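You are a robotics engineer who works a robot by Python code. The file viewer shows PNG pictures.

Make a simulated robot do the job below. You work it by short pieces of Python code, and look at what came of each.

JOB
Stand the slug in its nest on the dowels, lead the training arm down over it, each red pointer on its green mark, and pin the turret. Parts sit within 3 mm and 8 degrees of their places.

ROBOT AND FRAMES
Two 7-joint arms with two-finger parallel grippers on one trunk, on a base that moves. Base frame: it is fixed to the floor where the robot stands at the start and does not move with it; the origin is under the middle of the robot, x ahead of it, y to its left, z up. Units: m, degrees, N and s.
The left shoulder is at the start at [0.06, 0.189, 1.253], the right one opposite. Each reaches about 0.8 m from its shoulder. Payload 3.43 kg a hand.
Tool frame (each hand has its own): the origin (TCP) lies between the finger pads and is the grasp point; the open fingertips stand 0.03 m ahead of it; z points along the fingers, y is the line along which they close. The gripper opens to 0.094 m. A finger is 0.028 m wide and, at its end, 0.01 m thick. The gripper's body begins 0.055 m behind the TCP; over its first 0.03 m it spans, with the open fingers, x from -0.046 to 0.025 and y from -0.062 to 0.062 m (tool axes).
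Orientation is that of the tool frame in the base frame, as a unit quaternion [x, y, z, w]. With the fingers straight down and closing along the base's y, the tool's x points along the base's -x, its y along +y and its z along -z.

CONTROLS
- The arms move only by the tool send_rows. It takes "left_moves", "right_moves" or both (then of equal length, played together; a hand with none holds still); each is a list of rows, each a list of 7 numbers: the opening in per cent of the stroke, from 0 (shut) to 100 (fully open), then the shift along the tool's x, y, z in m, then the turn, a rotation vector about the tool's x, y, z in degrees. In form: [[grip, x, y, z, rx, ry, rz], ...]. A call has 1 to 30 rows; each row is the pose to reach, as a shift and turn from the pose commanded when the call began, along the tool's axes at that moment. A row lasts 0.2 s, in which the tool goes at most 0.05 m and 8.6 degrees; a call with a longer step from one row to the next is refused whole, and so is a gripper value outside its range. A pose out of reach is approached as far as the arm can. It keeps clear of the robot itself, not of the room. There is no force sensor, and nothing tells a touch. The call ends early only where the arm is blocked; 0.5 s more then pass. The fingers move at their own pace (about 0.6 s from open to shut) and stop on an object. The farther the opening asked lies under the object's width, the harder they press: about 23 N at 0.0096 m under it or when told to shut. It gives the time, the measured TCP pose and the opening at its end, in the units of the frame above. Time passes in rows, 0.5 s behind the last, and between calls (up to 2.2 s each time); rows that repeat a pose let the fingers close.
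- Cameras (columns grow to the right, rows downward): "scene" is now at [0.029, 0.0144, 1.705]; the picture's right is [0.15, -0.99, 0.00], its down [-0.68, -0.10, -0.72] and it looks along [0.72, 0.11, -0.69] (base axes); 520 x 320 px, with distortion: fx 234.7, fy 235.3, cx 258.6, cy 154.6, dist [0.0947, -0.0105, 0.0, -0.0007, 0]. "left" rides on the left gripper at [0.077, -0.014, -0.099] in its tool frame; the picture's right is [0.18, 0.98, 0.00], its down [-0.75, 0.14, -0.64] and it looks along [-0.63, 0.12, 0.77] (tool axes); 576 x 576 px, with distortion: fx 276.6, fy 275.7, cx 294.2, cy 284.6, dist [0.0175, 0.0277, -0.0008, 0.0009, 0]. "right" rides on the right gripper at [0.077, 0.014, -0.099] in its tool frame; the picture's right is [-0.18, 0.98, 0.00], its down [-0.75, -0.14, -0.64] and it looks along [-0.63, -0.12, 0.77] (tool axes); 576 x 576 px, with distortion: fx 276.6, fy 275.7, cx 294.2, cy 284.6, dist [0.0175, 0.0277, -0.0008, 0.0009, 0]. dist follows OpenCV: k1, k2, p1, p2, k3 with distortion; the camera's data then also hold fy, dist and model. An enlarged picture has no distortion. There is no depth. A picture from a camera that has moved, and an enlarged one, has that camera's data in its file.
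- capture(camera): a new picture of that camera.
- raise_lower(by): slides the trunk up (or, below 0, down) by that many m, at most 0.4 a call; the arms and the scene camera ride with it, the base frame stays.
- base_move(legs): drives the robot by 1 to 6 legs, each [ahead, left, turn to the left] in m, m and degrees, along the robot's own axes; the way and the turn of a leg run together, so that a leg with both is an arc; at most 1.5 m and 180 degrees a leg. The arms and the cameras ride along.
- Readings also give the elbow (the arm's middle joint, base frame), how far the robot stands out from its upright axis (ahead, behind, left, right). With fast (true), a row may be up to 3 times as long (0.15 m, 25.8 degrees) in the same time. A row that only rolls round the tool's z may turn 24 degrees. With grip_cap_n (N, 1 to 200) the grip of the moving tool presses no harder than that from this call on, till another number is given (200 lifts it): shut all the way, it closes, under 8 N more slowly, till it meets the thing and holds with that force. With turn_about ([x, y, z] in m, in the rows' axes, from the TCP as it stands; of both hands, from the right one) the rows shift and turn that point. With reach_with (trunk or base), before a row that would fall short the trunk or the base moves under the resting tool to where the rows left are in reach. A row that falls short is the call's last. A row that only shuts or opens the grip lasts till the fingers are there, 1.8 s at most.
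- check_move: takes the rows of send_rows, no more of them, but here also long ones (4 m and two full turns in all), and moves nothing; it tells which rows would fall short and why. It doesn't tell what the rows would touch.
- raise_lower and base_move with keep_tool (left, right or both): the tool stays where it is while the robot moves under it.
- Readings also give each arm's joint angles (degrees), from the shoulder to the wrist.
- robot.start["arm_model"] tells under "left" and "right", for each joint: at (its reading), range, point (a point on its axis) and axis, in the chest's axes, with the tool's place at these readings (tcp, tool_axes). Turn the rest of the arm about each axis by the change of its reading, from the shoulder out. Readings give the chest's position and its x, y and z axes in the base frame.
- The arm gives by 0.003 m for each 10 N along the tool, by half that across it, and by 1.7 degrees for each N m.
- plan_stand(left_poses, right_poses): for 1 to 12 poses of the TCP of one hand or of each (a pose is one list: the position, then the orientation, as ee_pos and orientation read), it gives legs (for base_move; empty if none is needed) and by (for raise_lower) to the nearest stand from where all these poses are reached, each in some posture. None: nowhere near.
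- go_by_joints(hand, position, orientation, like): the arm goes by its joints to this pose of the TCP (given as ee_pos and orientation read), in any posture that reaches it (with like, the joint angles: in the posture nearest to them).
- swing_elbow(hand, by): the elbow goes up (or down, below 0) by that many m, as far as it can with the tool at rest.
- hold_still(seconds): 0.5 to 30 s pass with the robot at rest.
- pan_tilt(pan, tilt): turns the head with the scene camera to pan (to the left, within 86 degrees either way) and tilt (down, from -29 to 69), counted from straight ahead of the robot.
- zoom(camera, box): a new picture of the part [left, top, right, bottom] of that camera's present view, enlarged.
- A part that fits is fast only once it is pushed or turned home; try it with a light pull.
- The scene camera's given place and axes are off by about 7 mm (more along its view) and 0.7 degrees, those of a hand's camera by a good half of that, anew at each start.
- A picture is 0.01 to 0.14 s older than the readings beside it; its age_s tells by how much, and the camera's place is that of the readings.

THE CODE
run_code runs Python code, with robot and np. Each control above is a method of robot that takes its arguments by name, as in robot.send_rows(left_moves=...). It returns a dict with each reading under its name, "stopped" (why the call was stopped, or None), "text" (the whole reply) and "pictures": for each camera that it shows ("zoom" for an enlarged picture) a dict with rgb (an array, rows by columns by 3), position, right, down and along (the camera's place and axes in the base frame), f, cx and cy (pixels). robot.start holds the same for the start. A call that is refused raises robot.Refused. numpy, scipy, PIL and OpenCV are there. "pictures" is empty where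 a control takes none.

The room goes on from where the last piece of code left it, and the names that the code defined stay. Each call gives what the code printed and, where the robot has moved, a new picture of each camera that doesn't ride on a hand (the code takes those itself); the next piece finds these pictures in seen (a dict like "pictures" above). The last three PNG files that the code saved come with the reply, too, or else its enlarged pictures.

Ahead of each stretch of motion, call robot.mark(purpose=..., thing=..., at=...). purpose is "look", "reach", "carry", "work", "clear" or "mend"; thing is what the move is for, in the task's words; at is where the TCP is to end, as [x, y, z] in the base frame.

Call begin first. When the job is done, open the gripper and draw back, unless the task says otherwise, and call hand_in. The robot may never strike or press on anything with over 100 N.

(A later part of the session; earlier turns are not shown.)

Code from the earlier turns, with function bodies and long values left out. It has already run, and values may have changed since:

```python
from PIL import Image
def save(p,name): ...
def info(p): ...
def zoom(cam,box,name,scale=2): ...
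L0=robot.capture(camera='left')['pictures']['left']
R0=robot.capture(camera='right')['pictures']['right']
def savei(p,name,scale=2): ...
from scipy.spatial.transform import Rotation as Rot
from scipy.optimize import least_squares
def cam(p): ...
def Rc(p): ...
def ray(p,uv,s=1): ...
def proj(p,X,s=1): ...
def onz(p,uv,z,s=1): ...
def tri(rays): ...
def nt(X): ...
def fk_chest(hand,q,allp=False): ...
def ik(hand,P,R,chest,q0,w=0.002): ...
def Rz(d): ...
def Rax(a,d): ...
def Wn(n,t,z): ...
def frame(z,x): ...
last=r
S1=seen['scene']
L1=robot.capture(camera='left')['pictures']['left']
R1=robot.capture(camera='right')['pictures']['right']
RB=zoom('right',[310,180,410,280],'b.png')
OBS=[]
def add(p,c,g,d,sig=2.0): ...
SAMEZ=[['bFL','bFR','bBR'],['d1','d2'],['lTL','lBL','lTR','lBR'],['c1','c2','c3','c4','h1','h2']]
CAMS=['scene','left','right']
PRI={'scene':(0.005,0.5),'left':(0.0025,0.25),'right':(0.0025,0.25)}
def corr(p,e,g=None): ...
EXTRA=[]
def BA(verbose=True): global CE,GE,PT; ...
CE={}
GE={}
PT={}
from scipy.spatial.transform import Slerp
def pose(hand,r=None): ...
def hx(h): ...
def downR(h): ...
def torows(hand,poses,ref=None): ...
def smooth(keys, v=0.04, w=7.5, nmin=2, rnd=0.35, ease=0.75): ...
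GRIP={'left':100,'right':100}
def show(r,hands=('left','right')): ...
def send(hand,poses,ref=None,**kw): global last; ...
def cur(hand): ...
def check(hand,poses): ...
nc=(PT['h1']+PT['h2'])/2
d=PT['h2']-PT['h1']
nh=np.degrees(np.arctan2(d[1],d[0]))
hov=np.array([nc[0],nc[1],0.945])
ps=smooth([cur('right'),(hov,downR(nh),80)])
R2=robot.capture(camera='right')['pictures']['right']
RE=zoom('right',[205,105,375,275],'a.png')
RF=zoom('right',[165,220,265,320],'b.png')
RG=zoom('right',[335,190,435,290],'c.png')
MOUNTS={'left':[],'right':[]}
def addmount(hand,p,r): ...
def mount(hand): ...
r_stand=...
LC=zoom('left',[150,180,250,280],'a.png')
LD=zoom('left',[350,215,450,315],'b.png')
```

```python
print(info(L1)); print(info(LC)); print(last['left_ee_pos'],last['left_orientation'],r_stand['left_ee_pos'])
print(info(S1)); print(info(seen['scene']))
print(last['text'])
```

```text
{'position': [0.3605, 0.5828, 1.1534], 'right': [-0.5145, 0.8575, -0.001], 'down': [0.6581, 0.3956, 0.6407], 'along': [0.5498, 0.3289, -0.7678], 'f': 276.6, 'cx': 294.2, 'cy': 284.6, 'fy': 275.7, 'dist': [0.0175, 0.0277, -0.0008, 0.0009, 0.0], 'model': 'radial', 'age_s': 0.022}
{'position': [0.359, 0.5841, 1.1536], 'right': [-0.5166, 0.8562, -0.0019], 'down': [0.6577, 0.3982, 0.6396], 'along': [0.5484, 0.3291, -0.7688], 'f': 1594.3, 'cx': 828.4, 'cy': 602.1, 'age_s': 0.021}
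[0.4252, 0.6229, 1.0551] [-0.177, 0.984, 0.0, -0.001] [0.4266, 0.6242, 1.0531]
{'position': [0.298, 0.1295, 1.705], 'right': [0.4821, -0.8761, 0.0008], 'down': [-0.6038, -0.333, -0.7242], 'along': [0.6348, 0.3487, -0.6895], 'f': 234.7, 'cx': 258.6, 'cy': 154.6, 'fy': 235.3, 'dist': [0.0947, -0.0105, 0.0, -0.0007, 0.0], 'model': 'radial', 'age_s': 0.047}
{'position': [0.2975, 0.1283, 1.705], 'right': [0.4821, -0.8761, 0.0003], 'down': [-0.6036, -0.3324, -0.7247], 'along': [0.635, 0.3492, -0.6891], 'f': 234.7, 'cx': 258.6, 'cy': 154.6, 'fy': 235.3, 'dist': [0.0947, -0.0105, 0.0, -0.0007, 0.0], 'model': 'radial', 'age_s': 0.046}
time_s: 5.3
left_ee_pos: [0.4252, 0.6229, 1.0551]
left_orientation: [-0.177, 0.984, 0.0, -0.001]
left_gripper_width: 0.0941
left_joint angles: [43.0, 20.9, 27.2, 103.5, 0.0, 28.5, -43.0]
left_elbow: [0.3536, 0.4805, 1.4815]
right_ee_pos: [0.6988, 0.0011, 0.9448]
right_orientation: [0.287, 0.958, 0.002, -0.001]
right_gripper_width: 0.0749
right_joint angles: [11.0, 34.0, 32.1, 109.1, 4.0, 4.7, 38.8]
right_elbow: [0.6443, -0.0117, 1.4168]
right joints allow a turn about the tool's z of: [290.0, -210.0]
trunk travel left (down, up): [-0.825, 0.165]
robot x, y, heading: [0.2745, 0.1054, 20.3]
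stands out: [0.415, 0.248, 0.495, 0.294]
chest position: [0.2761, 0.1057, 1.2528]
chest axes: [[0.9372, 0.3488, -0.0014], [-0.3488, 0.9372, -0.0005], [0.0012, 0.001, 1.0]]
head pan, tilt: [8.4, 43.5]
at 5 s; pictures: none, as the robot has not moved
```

```python
def nomM(hand):
    s=1 if hand=='left' else -1
    M=np.array([[0.1838*s,0.983,0],[-0.754,0.141*s,-0.6418],[-0.6309,0.118*s,0.7668]]).T
    u,_,vt=np.linalg.svd(M); return np.array([0.0774,-0.0143*s,-0.0994]),u@vt
def toolfrom(p,hand,r):
    # fused tool pose from a camera reading and the tool reading
    m,M=nomM(hand); P,R=pose(hand,r); u,_,vt=np.linalg.svd(Rc(p)); R2=(u@vt)@M.T
    Rf=Rot.from_matrix([R,R2]).mean([0.4,0.6]).as_matrix()
    return (P+np.array(p['position'])-Rf@m)/2,Rf
def camat(p,hand,P,R):
    m,M=nomM(hand); q=cam(p); q['position']=P+R@m; q['right'],q['down'],q['along']=(R@M).T; return q
def fuse(p,hand,r=None): return camat(p,hand,*toolfrom(p,hand,r or last))
RD_={'L0':robot.start,'R0':robot.start,'L1':r_stand,'R1':r_stand,'R2':last}
OBS=[(fuse(o[0],o[1],RD_[o[2]]),)+o[1:] if o[2] in RD_ else o for o in OBS]
SCN=[cam(S1),cam(seen['scene'])]
def scenemean(p):
    q=cam(p); q['position']=np.mean([s['position'] for s in SCN],0); q['right'],q['down'],q['along']=Rot.from_matrix([Rc(s) for s in SCN]).mean().as_matrix().T; return q
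OBS=[(scenemean(o[0]),)+o[1:] if o[2]=='S1' else o for o in OBS]
FO=[]  # finger corner observations: hand, pic, width, sx, sy, uv
FO+=[('right',RF,0.0749,1,-1,(561,143)),('right',RF,0.0749,-1,-1,(765,615)),('right',RG,0.0749,1,1,(345,173)),('right',RB,0.0941,1,1,(860,246)),('right',RB,0.0941,-1,1,(850,790)),
     ('left',LC,0.0941,1,-1,(567,171)),('left',LC,0.0941,-1,-1,(588,735)),('left',LD,0.0941,1,1,(477,153)),('left',LD,0.0941,-1,1,(255,641))]
FO=[(h,camat(p,h,np.zeros(3),np.eye(3)),w,sx,sy,np.array(uv,float)) for h,p,w,sx,sy,uv in FO]
def fingerres(pt,ce,ge):
    F=np.array(pt['F']); out=[]
    for h,p,w,sx,sy,uv in FO:
        out.append((proj(corr(p,ce[h]),[sx*F[0],sy*(w/2+F[1]),F[2]],2)[0]-uv)/np.array([3,4 if sx>0 else 8]))
    return np.r_[np.ravel(out),(F[0]-0.0135)/0.001,F[1]/0.001,(F[2]-0.03)/0.0007]
def BA(verbose=True,pr=None):
    global CE,GE,PT,SD
    names=sorted({o[3] for o in OBS}|set(FREE)); groups=sorted({o[2] for o in OBS})
    X0=[]
    for n in names:
        rs=[ray(o[0],o[4],2) for o in OBS if o[3]==n]
        if n in PT: X0.append(PT[n])
        elif n in FREE: X0.append(FREE[n])
        elif len({o[2] for o in OBS if o[3]==n})>1: X0.append(tri(rs)[0])
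        else: X0.append(rs[0][0]+rs[0][1]*0.3)
    x0=np.r_[np.concatenate([CE.get(c,np.zeros(6)) for c in CAMS]),np.concatenate([GE.get(g,np.zeros(6)) for g in groups]),np.ravel(X0)]
    ng=len(groups); bypic={}
    for o in OBS: bypic.setdefault((o[1],o[2],o[0]['f'],o[0]['cx'],o[0]['cy']),[]).append(o)
    def un(x):
        return {c:x[6*i:6*i+6] for i,c in enumerate(CAMS)},{g:x[18+6*i:24+6*i] for i,g in enumerate(groups)},{n:x[18+6*ng+3*i:21+6*ng+3*i] for i,n in enumerate(names)}
    def f(x,det=False):
        ce,ge,pt=un(x); res=[];D=[]
        for k,os_ in bypic.items():
            p=corr(os_[0][0],ce[k[0]],ge[k[1]])
            d=proj(p,[pt[o[3]] for o in os_],2)-np.array([o[4] for o in os_])
            res.append((d/np.array([o[5] for o in os_])[:,None]).ravel())
            if det: D+=[(k[1],o[3],dd.round(1).tolist()) for o,dd in zip(os_,d) if np.linalg.norm(dd)>1.8*o[5]]
        for c in CAMS: res.append(np.r_[ce[c][:3]/PRI[c][0],ce[c][3:]/PRI[c][1]])
        for g in groups: res.append(np.r_[ge[g][:3]/0.0005,ge[g][3:]/0.05])
        for s in SAMEZ: res.append([(pt[a][2]-pt[s[0]][2])/0.0001 for a in s[1:]])
        for ex in EXTRA: res.append(np.atleast_1d(ex(pt,ce,ge)))
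        return D if det else np.concatenate(res)
    s=least_squares(f,x0,x_scale='jac',loss='soft_l1',f_scale=2,max_nfev=25)
    CE,GE,PT=un(s.x)
    J=s.jac; sc=np.linalg.norm(J,axis=0); sd=np.sqrt(np.diag(np.linalg.pinv((J/sc).T@(J/sc))))/sc; SD=un(sd)
    print('cost',s.cost,len(s.fun)-len(x0))
    if verbose:
        for c in CAMS: print(c,(CE[c][:3]*1000).round(1),CE[c][3:].round(2),'+-',(SD[0][c][:3]*1000).round(1),SD[0][c][3:].round(2))
        print({g:np.r_[GE[g][:3]*1000,GE[g][3:]].round(2).tolist() for g in groups})
        for n in (pr or names): print(n,PT[n],nt(PT[n]),(SD[2][n]*1000).round(1))
        print(f(s.x,True))
FREE={'F':np.array([0.0135,0,0.03])}; EXTRA=[fingerres]
BA(pr=['F','h1','h2','c1','c2','c3','c4','d1','d2','lTL','slug0','pin0','post'])
print(fingerres(PT,CE,GE).round(1))
```

```text
cost 17.037854513724646 129
scene [-2.7 -1.2 -7. ] [-0.22  0.25 -0.68] +- [2.3 2.1 1.7] [0.12 0.13 0.1 ]
left [0.  2.6 4.2] [-0.06 -0.02 -0.02] +- [0.5 0.6 1.1] [0.17 0.18 0.11]
right [ 0.5 -0.1  2.3] [-0.01  0.26  0.51] +- [0.3 0.5 1.2] [0.12 0.1  0.08]
{'L0': [0.13, 0.08, 0.07, 0.0, -0.01, 0.0], 'L1': [-0.05, 0.02, -0.04, 0.0, 0.0, 0.0], 'R0': [0.03, 0.07, 0.08, 0.01, -0.01, 0.01], 'R1': [-0.22, 0.18, -0.17, 0.01, 0.01, -0.01], 'R2': [0.16, -0.31, 0.01, -0.01, -0.0, 0.01], 'S0': [0.12, -0.02, -0.09, -0.01, -0.0, -0.0], 'S1': [-0.17, -0.01, 0.13, 0.0, 0.01, 0.0]}
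F [0.0137 0.001  0.0299] [ 0.0132 -0.0039  0.0299] [0.1 0.3 0.7]
h1 [ 0.7297 -0.0189  0.8645] [ 0.6778 -0.2709  0.8645] [0.8 0.7 1.5]
h2 [0.6699 0.0209 0.8645] [ 0.6356 -0.2128  0.8645] [0.7 0.6 1.5]
c1 [ 0.7531 -0.0034  0.8645] [ 0.7052 -0.2645  0.8645] [0.9 0.7 1.5]
c2 [ 0.7246 -0.0462  0.8645] [ 0.6636 -0.2947  0.8645] [0.8 0.7 1.5]
c3 [0.6467 0.0055 0.8645] [ 0.6084 -0.2192  0.8645] [0.7 0.6 1.5]
c4 [0.6752 0.0483 0.8645] [ 0.65   -0.1889  0.8645] [0.7 0.5 1.5]
d1 [0.7574 0.3001 0.8808] [0.8145 0.0186 0.8808] [1.3 0.8 1.9]
d2 [0.783  0.2329 0.8808] [ 0.8151 -0.0532  0.8808] [1.2 0.7 1.9]
lTL [0.7192 0.292  0.8626] [0.7759 0.0243 0.8626] [1.2 0.7 1.8]
slug0 [0.4872 0.4262 0.8989] [0.6048 0.2307 0.8989] [1.1 0.7 1.8]
pin0 [0.6345 0.3314 0.9145] [0.7101 0.0907 0.9145] [0.9 0.7 1.7]
post [0.5903 0.4539 0.8934] [0.7111 0.2209 0.8934] [1.1 0.8 1.7]
[]
[ 0.3 -0.4 -0.4  0.2 -0.4 -0.   0.3 -0.   0.1  0.6  0.3 -0.1 -0.4  0.2 -0.2  0.2  0.1 -0.5  0.2  1.  -0.2]
at 5 s; pictures: none, as the robot has not moved
```

```python
def best(hand,p,g=None,r=None):
    P,R=toolfrom(p,hand,r or last)
    if g: P=P+GE[g][:3]; R=Rot.from_rotvec(np.radians(GE[g][3:])).as_matrix()@R
    return P,R
for n,p,uv,k in [('c3',RE,(219,179),'c3'),('c4',RE,(779,60),'c4')]:
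    o,r_=ray(corr(fuse(p,'right'),CE['right'],GE['R2']),uv,2); print(n,tri([(o,r_),(PT[k],np.array([0,0,1.]))]))
ref=best('right',R2,'R2'); print(ref[0])
nc=(PT['h1']+PT['h2'])/2; d=PT['h2']-PT['h1']; nh=np.degrees(np.arctan2(d[1],d[0])); print(nc,nh)
G=np.array([nc[0],nc[1],0.884]); RG_=downR(nh)
ps=smooth([(*ref,80),(G,RG_,74)],v=0.03)
ps+=[(G,RG_,0)]
robot.mark(purpose='reach',thing='nest',at=G.tolist())
send('right',ps,ref); CMD={'right':(G,RG_)}
R3=robot.capture(camera='right')['pictures']['right']; savei(R3,'a.png'); r3=last
```

```text
c3 (array([0.6467, 0.0055, 0.8508]), [0.0, 0.0])
c4 (array([0.6752, 0.0483, 0.8517]), [0.1, 0.1])
[0.6985 0.0014 0.9449]
[0.6998 0.001  0.8645] 146.33371113986811
t 7.5 stopped None chest [0.2765, 0.1064, 1.2538]
right [0.6983, 0.0006, 0.8836] [ 0.6551 -0.2417  0.8836] [0.291, 0.957, -0.001, -0.001] w 0.0516 [10.9, 45.2, 34.4, 101.3, 7.5, -0.8, 35.9]
rows 6 err mm [-1.5 -0.4 -0.4] deg [-0.08  0.14 -0.16]
["right joints allow a turn about the tool's z of: [290.0, -360.0]"]
at 8 s; pictures: scene, a.png
```

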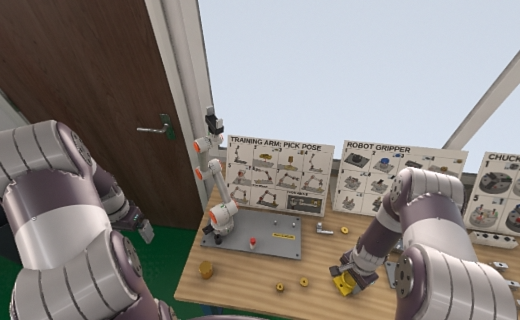

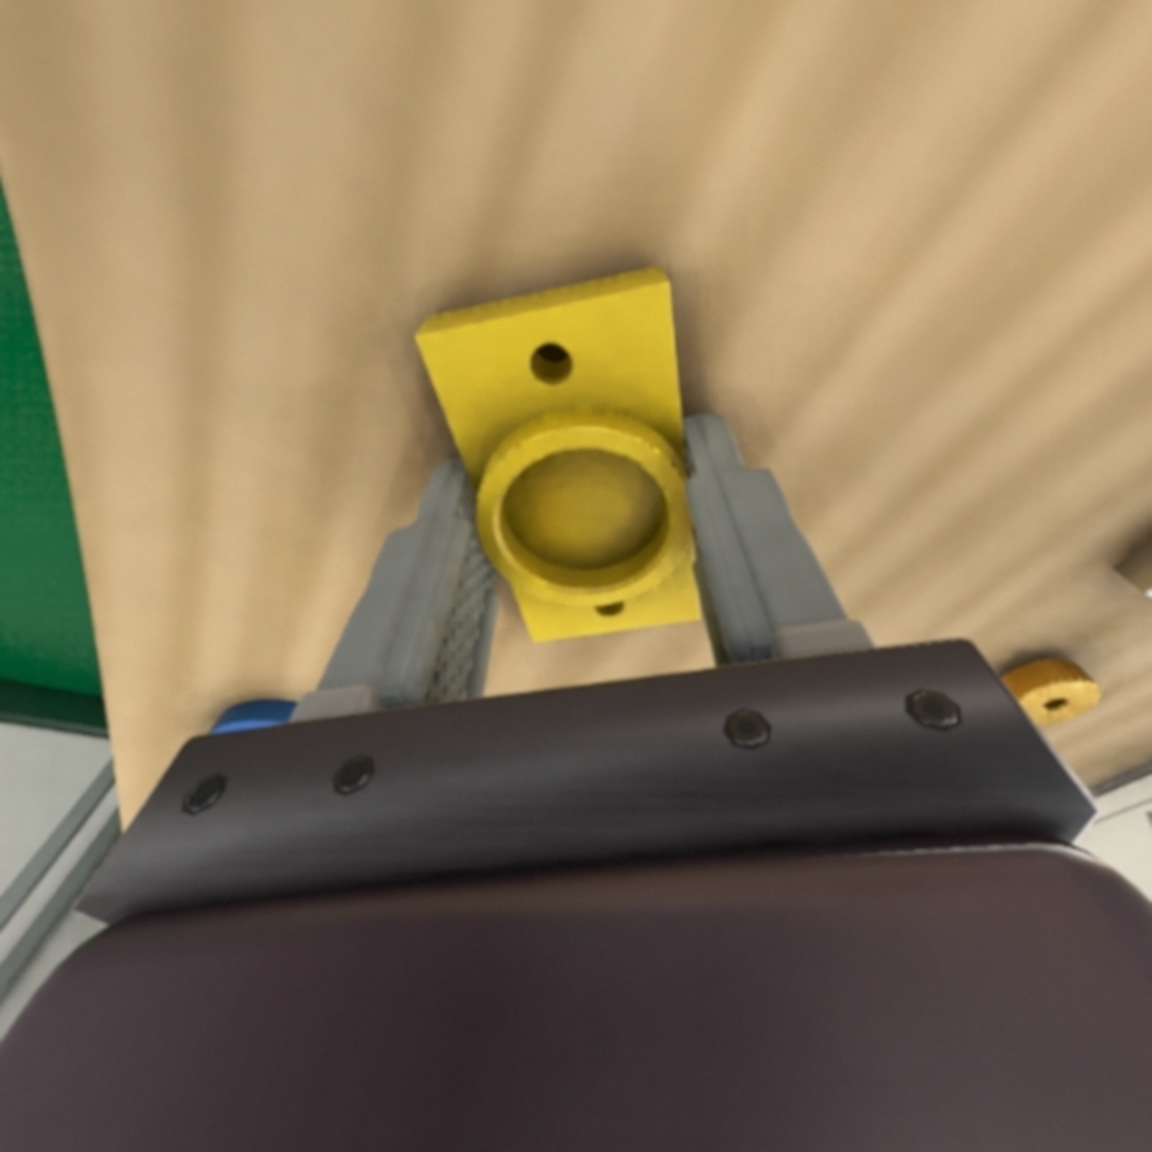

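```python
RH3=zoom('right',[190,125,390,325],'b.png')
dc=(PT['d1']+PT['d2'])/2; d=PT['d1']-PT['d2']; dh=np.degrees(np.arctan2(d[1],d[0])); print(dc,dh)
ref=best('right',R3); print(ref[0],CMD['right'][0]); ref=((2*ref[0]+CMD['right'][0])/3,ref[1])
H=np.array([dc[0],dc[1],0.936])-hx(dh)*0.017; RH=downR(dh)
ps=smooth([(*ref,0),(ref[0]+[0,0,0.065],ref[1],0),(H+[0,0,0.02]-hx(dh)*0.04,downR(dh+3),0),(H,RH,0)],v=0.04,rnd=0.5)
check('right',ps)
robot.mark(purpose='carry',thing='nest',at=[float(dc[0]),float(dc[1]),0.896])
send('right',ps,ref); CMD['right']=(H,RH)
R4=robot.capture(camera='right')['pictures']['right']; savei(R4,'a.png'); r4=last
RH4=zoom('right',[190,125,390,325],'b.png')
```

```text
[0.7702 0.2665 0.8808] 110.82779433927199
[0.6982 0.0006 0.8841] [0.6998 0.001  0.884 ]
every row is in reach
t 10.8 stopped None chest [0.2754, 0.107, 1.2515]
right [0.7764, 0.2477, 0.9367] [ 0.8141 -0.037   0.9367] [0.569, 0.822, 0.002, -0.001] w 0.0516 [-17.7, 59.4, 13.6, 72.3, 0.3, 34.4, 107.2]
rows 11 err mm [ 0.2 -2.9  0.7] deg [ 0.25 -0.04 -0.21]
["right joints allow a turn about the tool's z of: [60.0, -280.0]"]
at 11 s; pictures: scene, a.png, b.png
```

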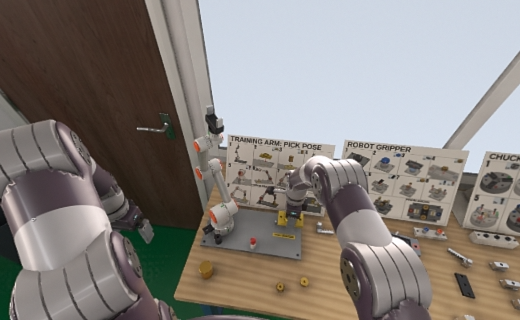

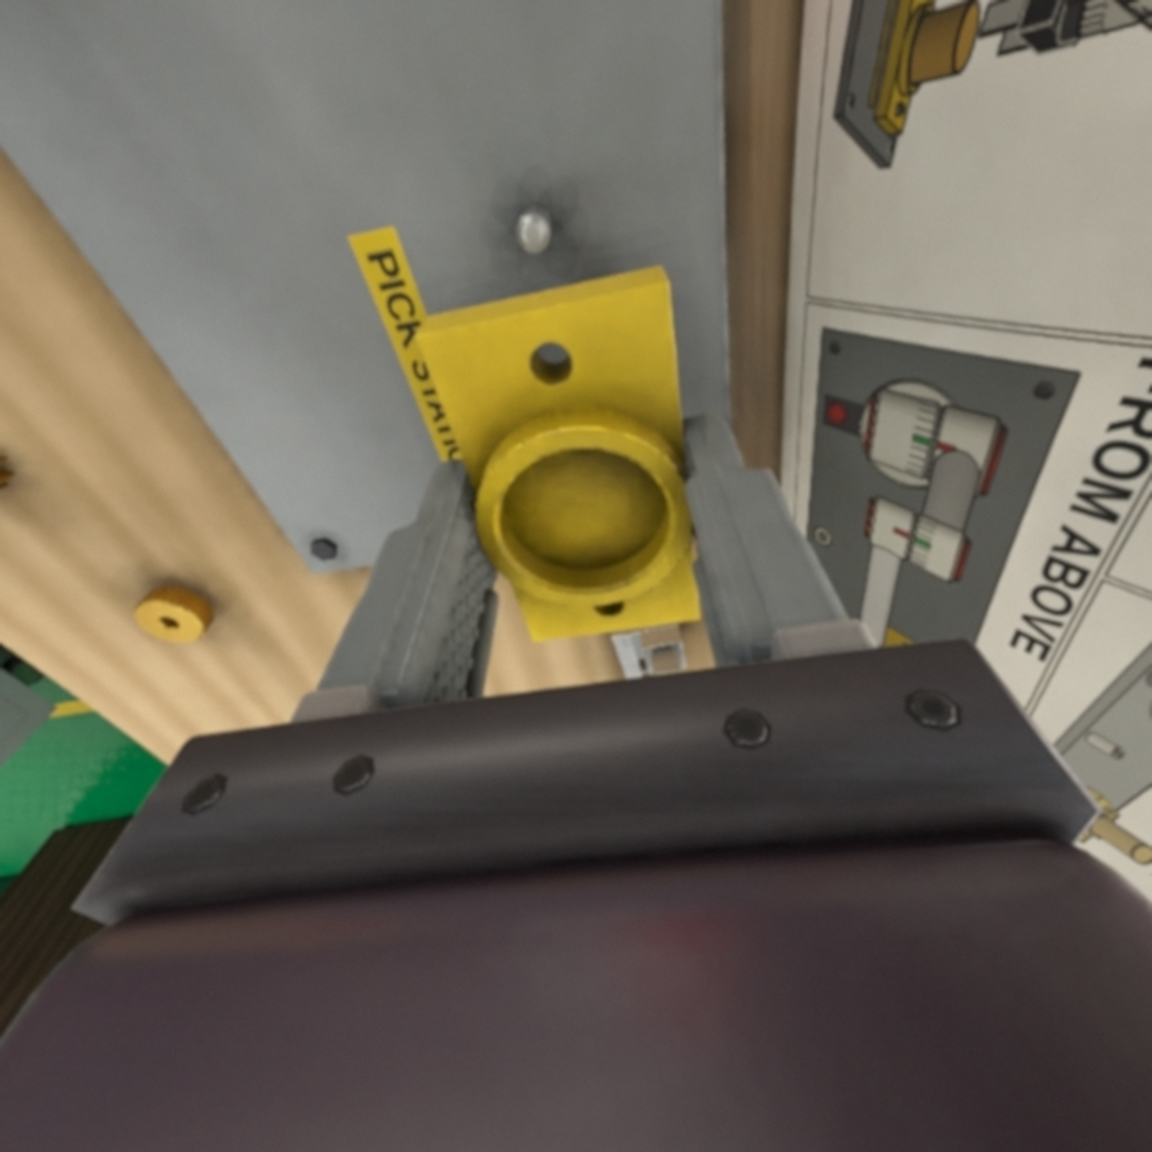

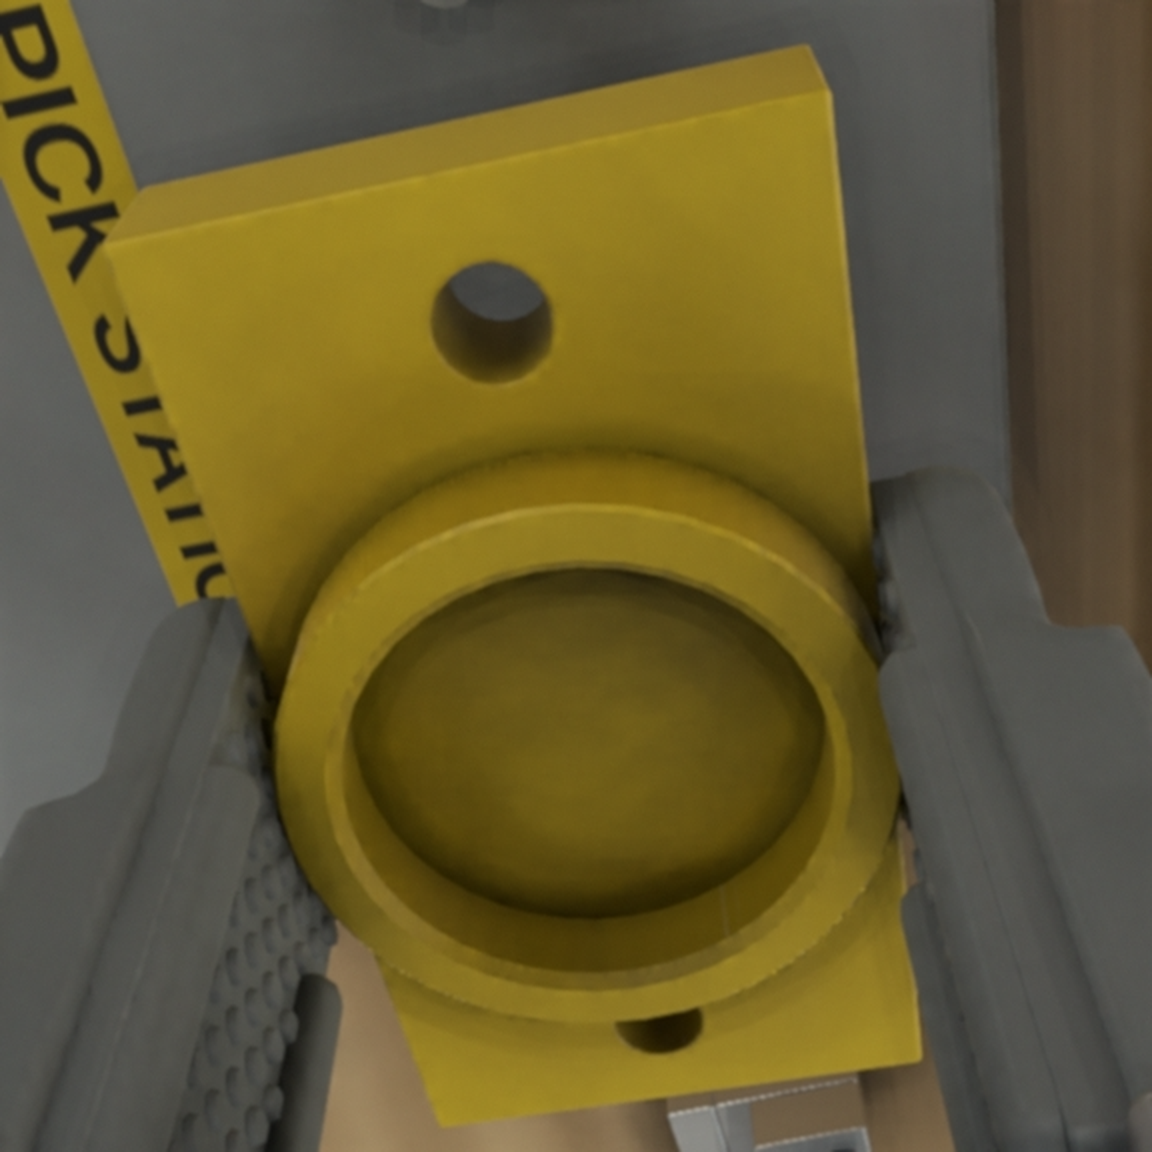

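```python
RI=zoom('right',[165,80,295,210],'a.png'); RJ=zoom('right',[115,225,215,325],'b.png'); YI=zoom('scene',[262,200,318,240],'c.png')
c4_=corr(fuse(RI,'right'),CE['right']); print(proj(c4_,[PT[k] for k in ['d1','lTL','lBL']],2))
print(info(R4))
```

```text
[[931.3424 308.412 ]
 [297.6917 286.0067]
 [ 93.9415 334.7811]]
{'position': [0.7628, 0.3263, 1.0369], 'right': [0.985, 0.1724, 0.0007], 'down': [0.1322, -0.7582, 0.6385], 'along': [0.1107, -0.6289, -0.7696], 'f': 276.6, 'cx': 294.2, 'cy': 284.6, 'fy': 275.7, 'dist': [0.0175, 0.0277, -0.0008, 0.0009, 0.0], 'model': 'radial', 'age_s': 0.024}
at 11 s; pictures: a.png, b.png, c.png
```

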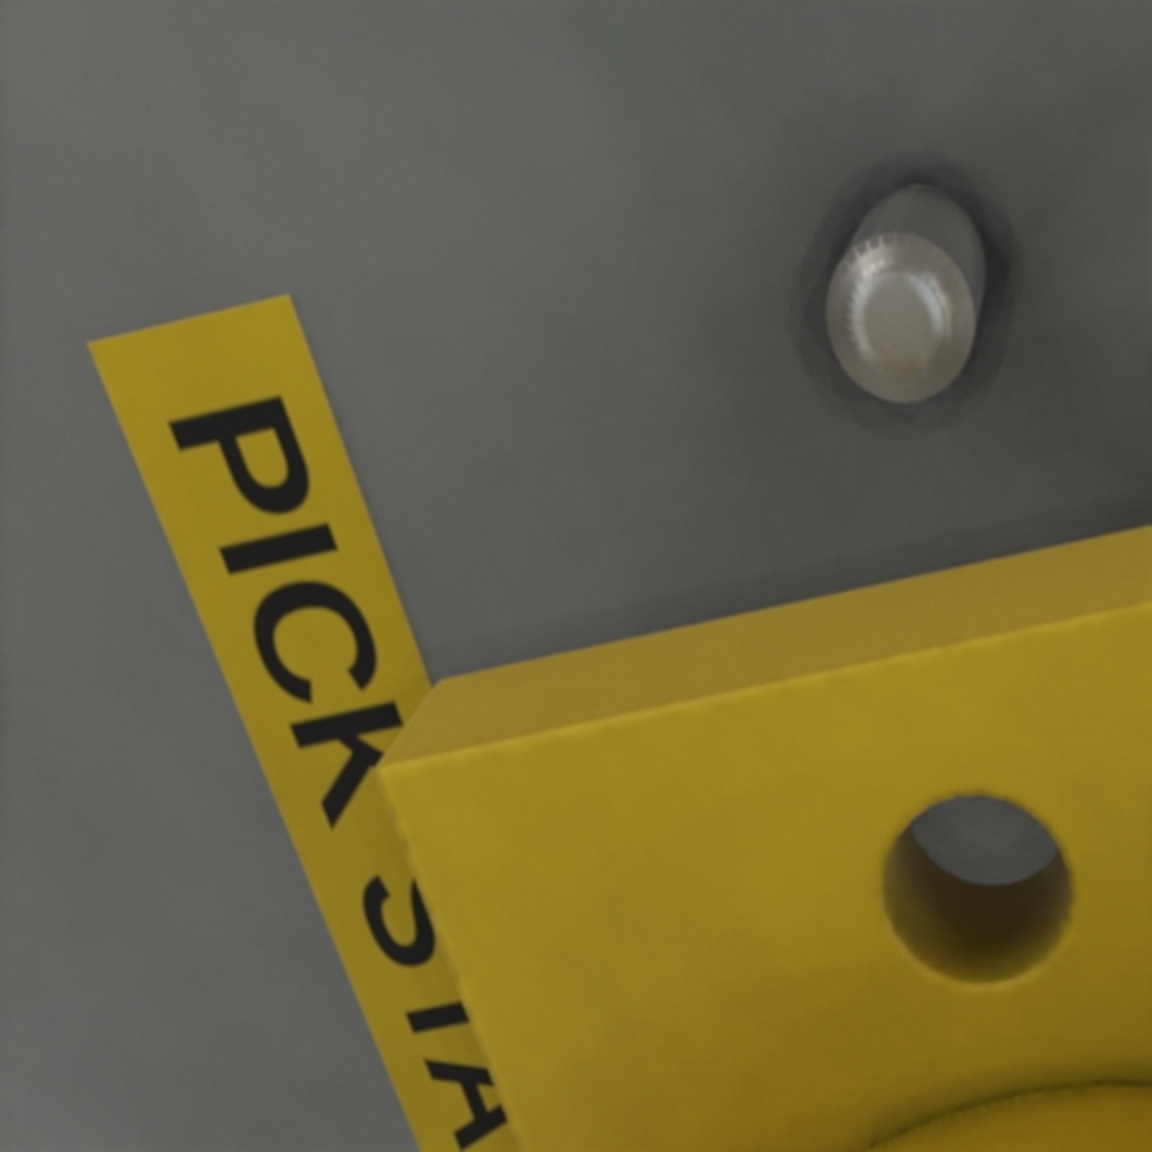

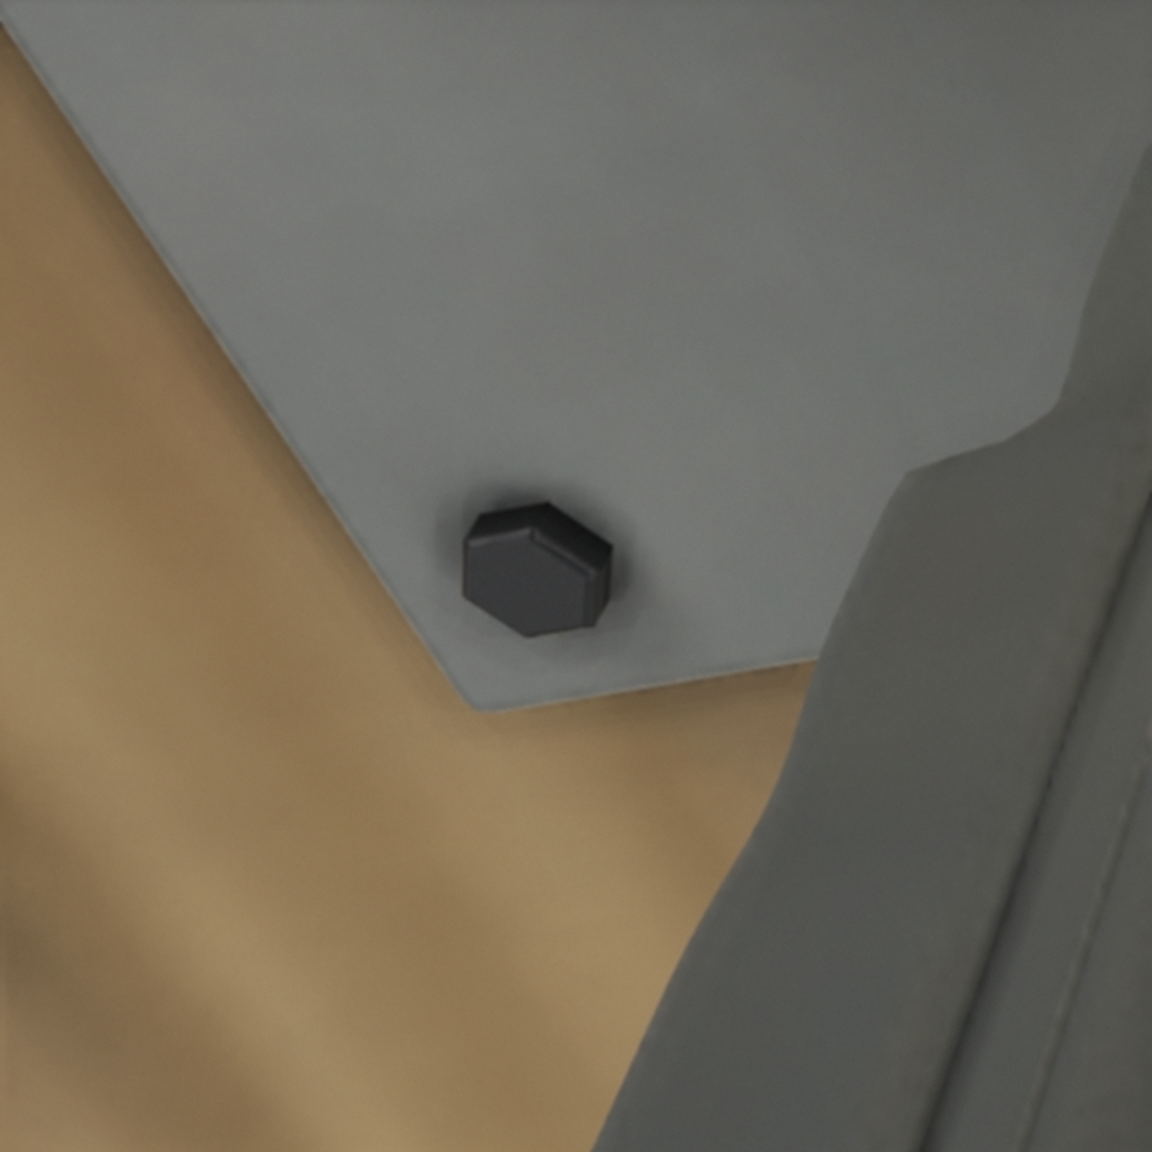

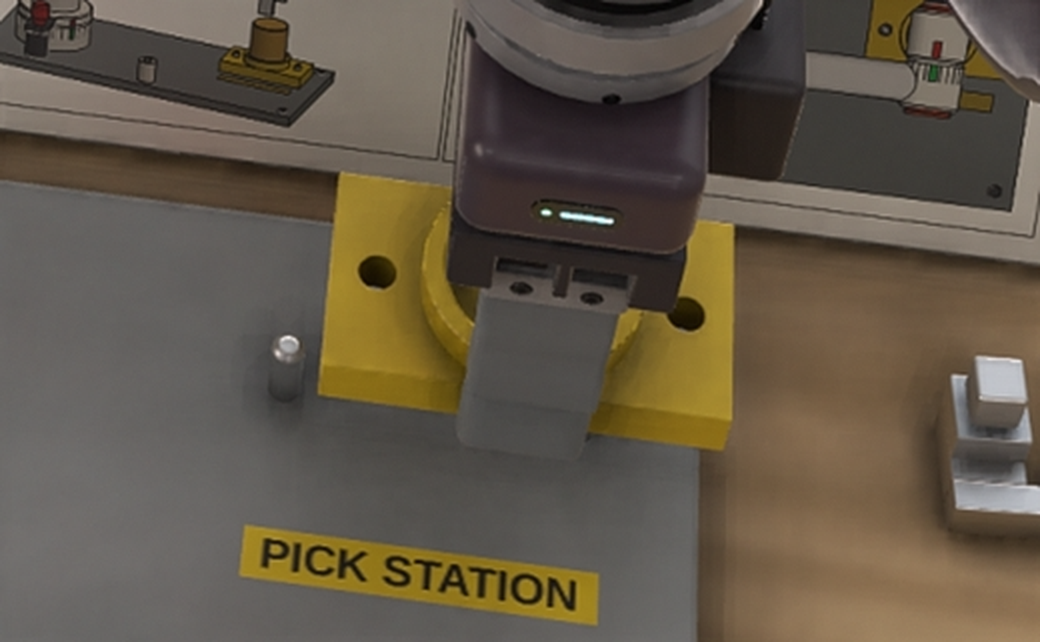

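```python
SCN.append(cam(YI))
add(fuse(RI,'right'),'right','R4',dict(d1=(897,320),lTL=(290,293),lBL=(86,343),Hh2=(978,888)))
add(fuse(RJ,'right'),'right','R4',dict(bFR=(528,586)),3)
add(fuse(RH4,'right'),'right','R4',dict(Hh2=(492,322),Hc3=(108,244),Hc4=(831,90),Hc1=(921,1058),Hc2=(441,1127)))
add(scenemean(YI),'scene','S2',dict(Hh2=(377,272),Hh1=(686,314),Hc4=(340,173),Hc3=(320,367),Hc2=(728,419),Hc1=(735,225),d1=(288,343),lTL=(244,525),lBL=(240,575),lTR=(599,573),lBR=(597,625)))
add(fuse(RH4,'right'),'right','R4',dict(Hh1=(659,1022)),4)
import itertools
def rigid(pt,ce,ge):
    ks=['c1','c2','c3','c4','h1','h2']
    return [(np.linalg.norm(pt[a]-pt[b])-np.linalg.norm(pt['H'+a]-pt['H'+b]))/0.0003 for a,b in itertools.combinations(ks,2)]+[(np.linalg.norm(pt['h1']-pt['h2'])-np.linalg.norm(pt['d1']-pt['d2']))/0.0001]
def square(pt,ce,ge):
    a=pt['bFL']-pt['bFR']; a=a/np.linalg.norm(a); b=np.array([a[1],-a[0],0])
    return [(pt['d1']-pt['d2'])@b/0.0001,(pt['lTL']-pt['lTR'])@b/0.0001,(pt['lBL']-pt['lBR'])@b/0.0001,(pt['bBR']-pt['bFR'])@a/0.0002]
EXTRA=[fingerres,rigid,square]
BA(pr=['F','Hh1','Hh2','Hc1','Hc2','Hc3','Hc4','d1','d2','lTL','bFL','bFR','slug0','pin0','post'])
def hdg(d): return np.degrees(np.arctan2(d[1],d[0]))
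print('nest heading',hdg(PT['Hh2']-PT['Hh1']),hdg(PT['Hc3']-PT['Hc2']+PT['Hc4']-PT['Hc1']),'dowels',hdg(PT['d1']-PT['d2']))
print('shift',(PT['d1']-PT['Hh2'])*1000,(PT['d2']-PT['Hh1'])*1000)
ref=best('right',R4,'R4'); print(ref[0],ref[1], ref[1].T@((PT['Hh1']+PT['Hh2'])/2-ref[0]))
```

```text
cost 24.366707912254682 175
scene [-2.3 -1.2 -6.9] [-0.23  0.22 -0.66] +- [2.1 2.  1.6] [0.12 0.12 0.09]
left [0.1 2.7 3.8] [-0.05 -0.05 -0.02] +- [0.5 0.6 0.9] [0.15 0.17 0.1 ]
right [ 0.5 -0.1  1.8] [-0.03  0.26  0.5 ] +- [0.2 0.5 1. ] [0.11 0.08 0.08]
{'L0': [0.15, 0.06, 0.08, -0.0, -0.01, 0.0], 'L1': [-0.08, -0.01, -0.04, -0.0, 0.01, -0.0], 'R0': [0.02, 0.07, 0.09, 0.01, -0.01, 0.02], 'R1': [-0.28, 0.26, -0.27, 0.01, 0.02, -0.01], 'R2': [0.07, -0.42, -0.05, -0.01, 0.0, 0.01], 'R4': [0.17, 0.06, 0.13, -0.0, -0.0, -0.01], 'S0': [0.16, -0.04, -0.07, -0.01, -0.01, -0.0], 'S1': [-0.19, -0.0, 0.18, -0.0, 0.0, 0.01], 'S2': [-0.02, -0.01, -0.06, 0.0, 0.01, -0.0]}
F [0.0138 0.0011 0.0299] [ 0.0133 -0.0038  0.0299] [0.1 0.3 0.7]
Hh1 [0.7895 0.2154 0.9173] [ 0.8152 -0.0719  0.9173] [0.5 0.5 1.2]
Hh2 [0.7638 0.2828 0.9173] [0.8145 0.0002 0.9173] [0.5 0.5 1.2]
Hc1 [0.8175 0.2144 0.9169] [ 0.8411 -0.0826  0.9169] [0.5 0.6 1.2]
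Hc2 [0.7693 0.1964 0.9172] [ 0.7896 -0.0827  0.9172] [0.5 0.6 1.2]
Hc3 [0.7361 0.2835 0.9165] [0.7887 0.0105 0.9165] [0.5 0.5 1.2]
Hc4 [0.7843 0.3019 0.9174] [0.8403 0.0111 0.9174] [0.5 0.5 1.4]
d1 [0.7559 0.2997 0.8824] [0.8129 0.0188 0.8824] [0.5 0.5 1.2]
d2 [0.7817 0.2325 0.8824] [ 0.8138 -0.0532  0.8824] [0.5 0.5 1.2]
lTL [0.7188 0.2919 0.8632] [0.7755 0.0243 0.8632] [0.5 0.5 1.1]
bFL [0.5635 0.4994 0.8659] [0.7018 0.2729 0.8659] [0.7 0.7 1.1]
bFR [0.6867 0.1783 0.8659] [ 0.7059 -0.071   0.8659] [0.5 0.5 1.1]
slug0 [0.487  0.4261 0.8993] [0.6045 0.2306 0.8993] [1.  0.6 1.5]
pin0 [0.6341 0.3312 0.9151] [0.7097 0.0906 0.9151] [0.6 0.7 1.3]
post [0.59   0.4537 0.8939] [0.7107 0.2208 0.8939] [0.9 0.7 1.3]
[('R0', 'd1', [3.8, 0.3])]
nest heading 110.82449489884787 110.83308067087027 dowels 110.99815365119574
shift [ -7.9546  16.9211 -34.9198] [ -7.7774  17.069  -34.8574]
[0.7767 0.2485 0.9371] [[-0.3511  0.9364  0.0003]
 [ 0.9363  0.3511  0.0043]
 [ 0.0039  0.0018 -1.    ]] [0.0004 0.0001 0.0198]
at 11 s; pictures: none, as the robot has not moved
```

```python
sh=((PT['d1']-PT['Hh2'])+(PT['d2']-PT['Hh1']))/2
T1=ref[0]+np.array([sh[0],sh[1],-0.0188]); RT=Rz(0.17)@ref[1]
ps=smooth([(*ref,0),(ref[0]+[sh[0],sh[1],-0.008],RT,0),(T1,RT,0)],v=0.02,rnd=0.5)
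send('right',ps,ref); CMD['right']=(T1,RT)
RK=zoom('right',[190,125,390,325],'b.png'); RL=zoom('right',[227,133,323,229],'a.png'); YJ=zoom('scene',[258,203,308,240],'c.png'); r5=last
```

```text
t 12.0 stopped None chest [0.2755, 0.1071, 1.2515]
right [0.7689, 0.2639, 0.919] [ 0.8127 -0.0192  0.919 ] [0.569, 0.822, 0.002, -0.002] w 0.0516 [-19.8, 62.9, 13.4, 69.4, 0.2, 34.0, 109.4]
rows 4 err mm [ 0.1 -1.6  0.7] deg [ 0.07  0.08 -0.11]
["right joints allow a turn about the tool's z of: [60.0, -280.0]"]
at 12 s; pictures: scene, b.png, a.png, c.png
```

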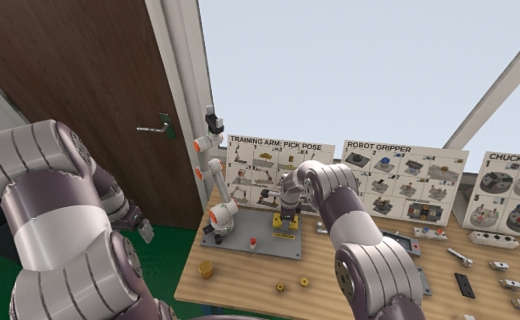

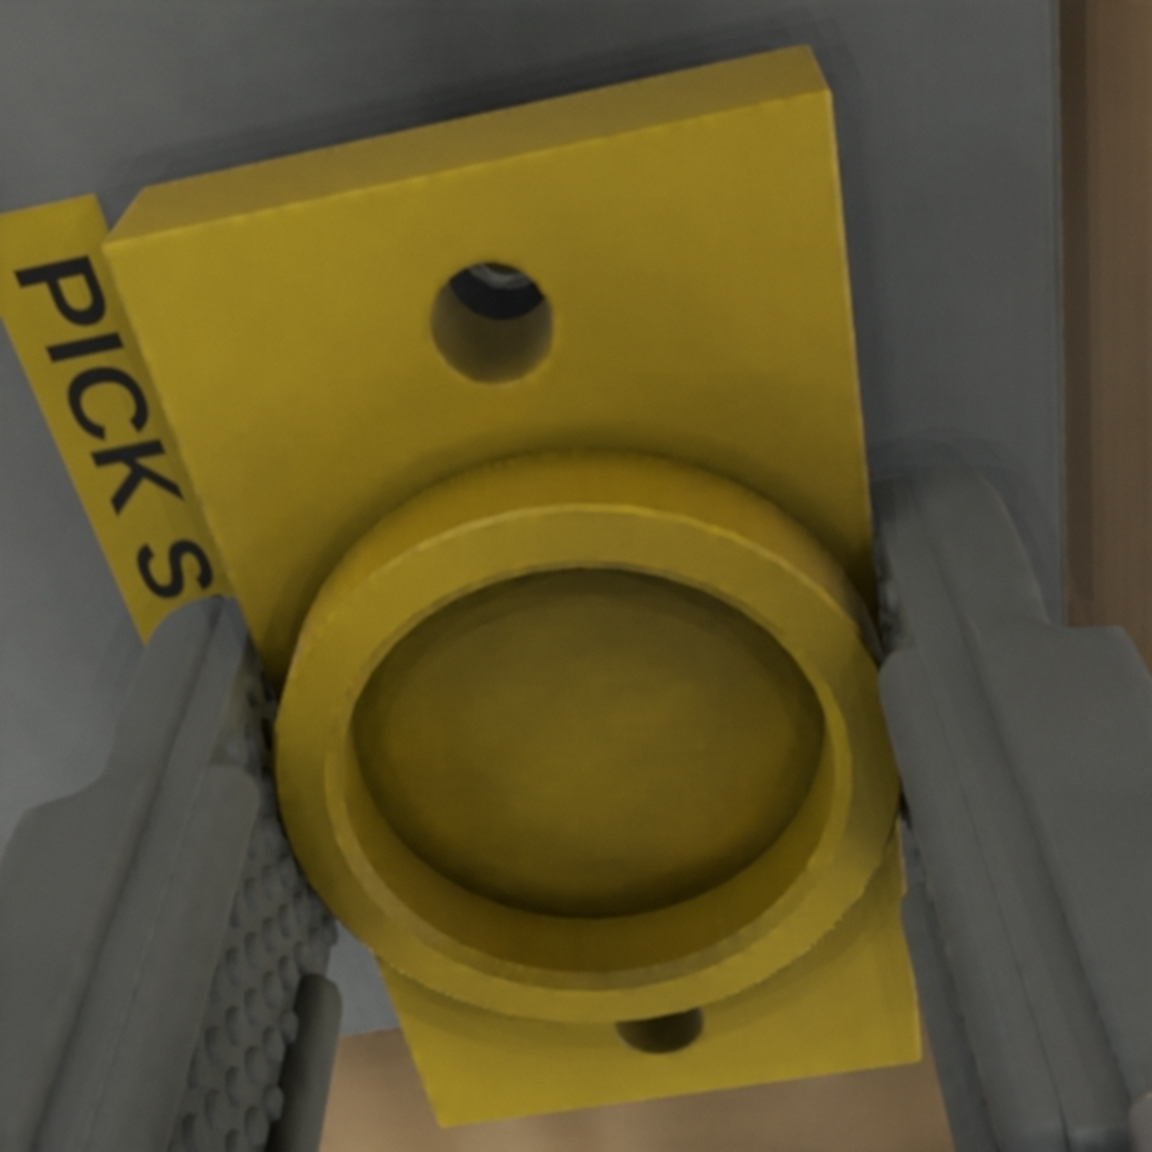

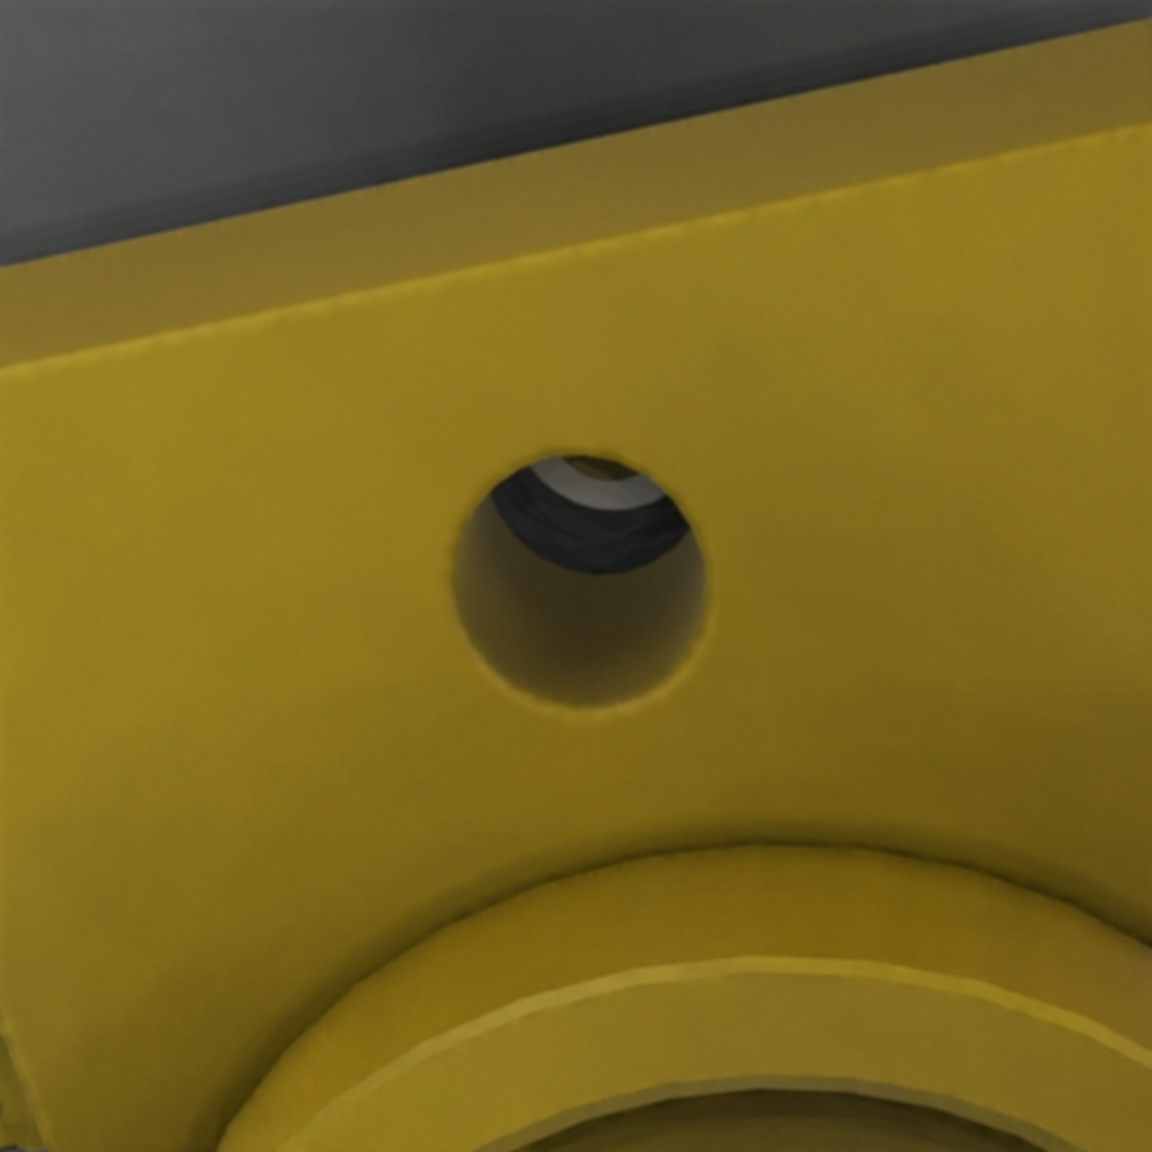

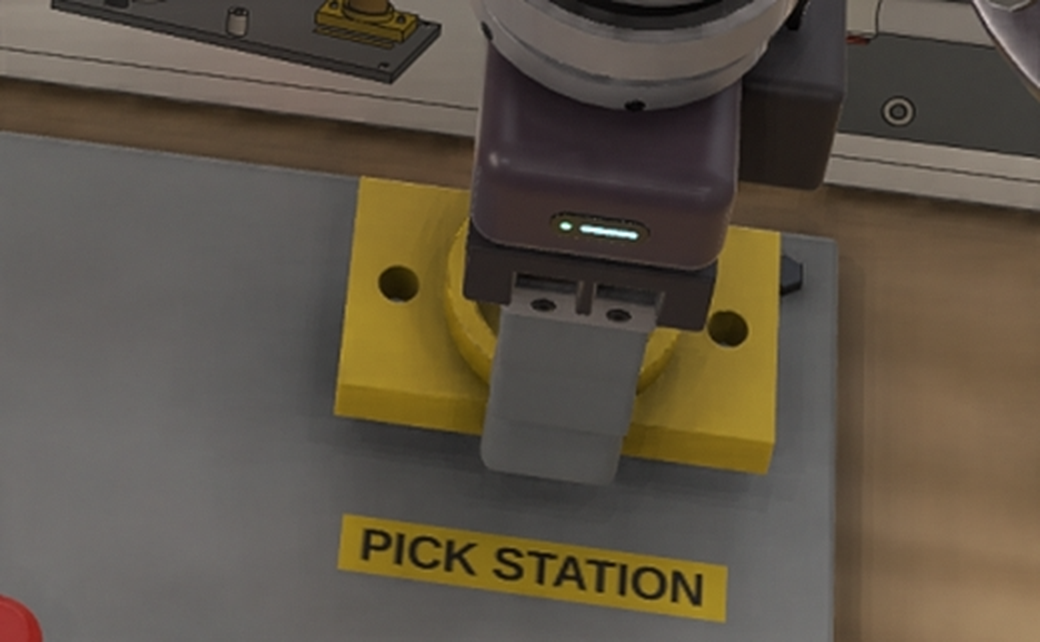

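```python
def circ(C,r,ax=(0,0,1),n=90):
    ax=np.array(ax,float);ax/=np.linalg.norm(ax);a=np.cross(ax,[0.3,0.5,0.81]);a/=np.linalg.norm(a);b=np.cross(ax,a)
    t=np.linspace(0,2*np.pi,n); return np.array(C)+r*(np.outer(np.cos(t),a)+np.outer(np.sin(t),b))
from PIL import ImageDraw
def overlay(pic,c,curves,name,s=2,col=(0,255,255)):
    im=Image.fromarray(np.asarray(pic['rgb']).astype(np.uint8)); im=im.resize((im.width*s,im.height*s),Image.LANCZOS); dr=ImageDraw.Draw(im)
    for cv_ in curves:
        uv=proj(c,cv_,s)
        if len(uv)==1: u,v=uv[0]; dr.ellipse([u-3,v-3,u+3,v+3],outline=(255,0,255))
        else: dr.line([tuple(x) for x in uv],fill=col,width=1)
    im.save(name)
p4,R4t=best('right',R4,'R4')
hole_t={k:R4t.T@(PT[k]-p4) for k in ['Hh1','Hh2','Hc1','Hc2','Hc3','Hc4']}
P5,R5=toolfrom(RK,'right',last); print(P5,T1)
cK=corr(camat(RK,'right',P5,R5),CE['right'])
X=onz(cK,(96,194),PT['lTL'][2],2); print('label offset (seen - map)',(X-PT['lTL'])*1000)
P5b=P5-(X-PT['lTL'])
cL=corr(camat(RL,'right',P5b,R5),CE['right'])
h2=P5b+R5@hole_t['Hh2']; h1=P5b+R5@hole_t['Hh1']; print('d-h',(PT['d1']-h2)*1000,(PT['d2']-h1)*1000)
overlay(RL,cL,[circ(h2,0.0045),circ(h2-[0,0,0.014],0.0045),circ(PT['d1'],0.0025),circ(PT['d1']-[0,0,0.0015],0.004)],'a.png')
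cJ=corr(scenemean(YJ),CE['scene']); 
off=onz(cJ,(343,514),PT['lTL'][2],2)-PT['lTL']; off2=onz(cJ,(728,565),PT['lTL'][2],2)-PT['lTR']; print(off*1000,off2*1000)
print((PT['d1']-(onz(cJ,(398,284),h2[2],2)-off))*1000,(PT['d2']-(onz(cJ,(728,329),h2[2],2)-off2))*1000)
```

```text
[0.769  0.2643 0.9183] [0.7688 0.2655 0.9183]
label offset (seen - map) [ 0.5531 -0.3896  0.    ]
d-h [ -3.4331   8.8847 -24.9871] [ -3.3523   8.9958 -24.9207]
[0.2829 0.0147 0.    ] [ 0.8226 -0.0276  0.0062]
[  5.1367   2.5646 -24.9871] [  6.1386   2.2549 -24.974 ]
at 12 s; pictures: a.png
```

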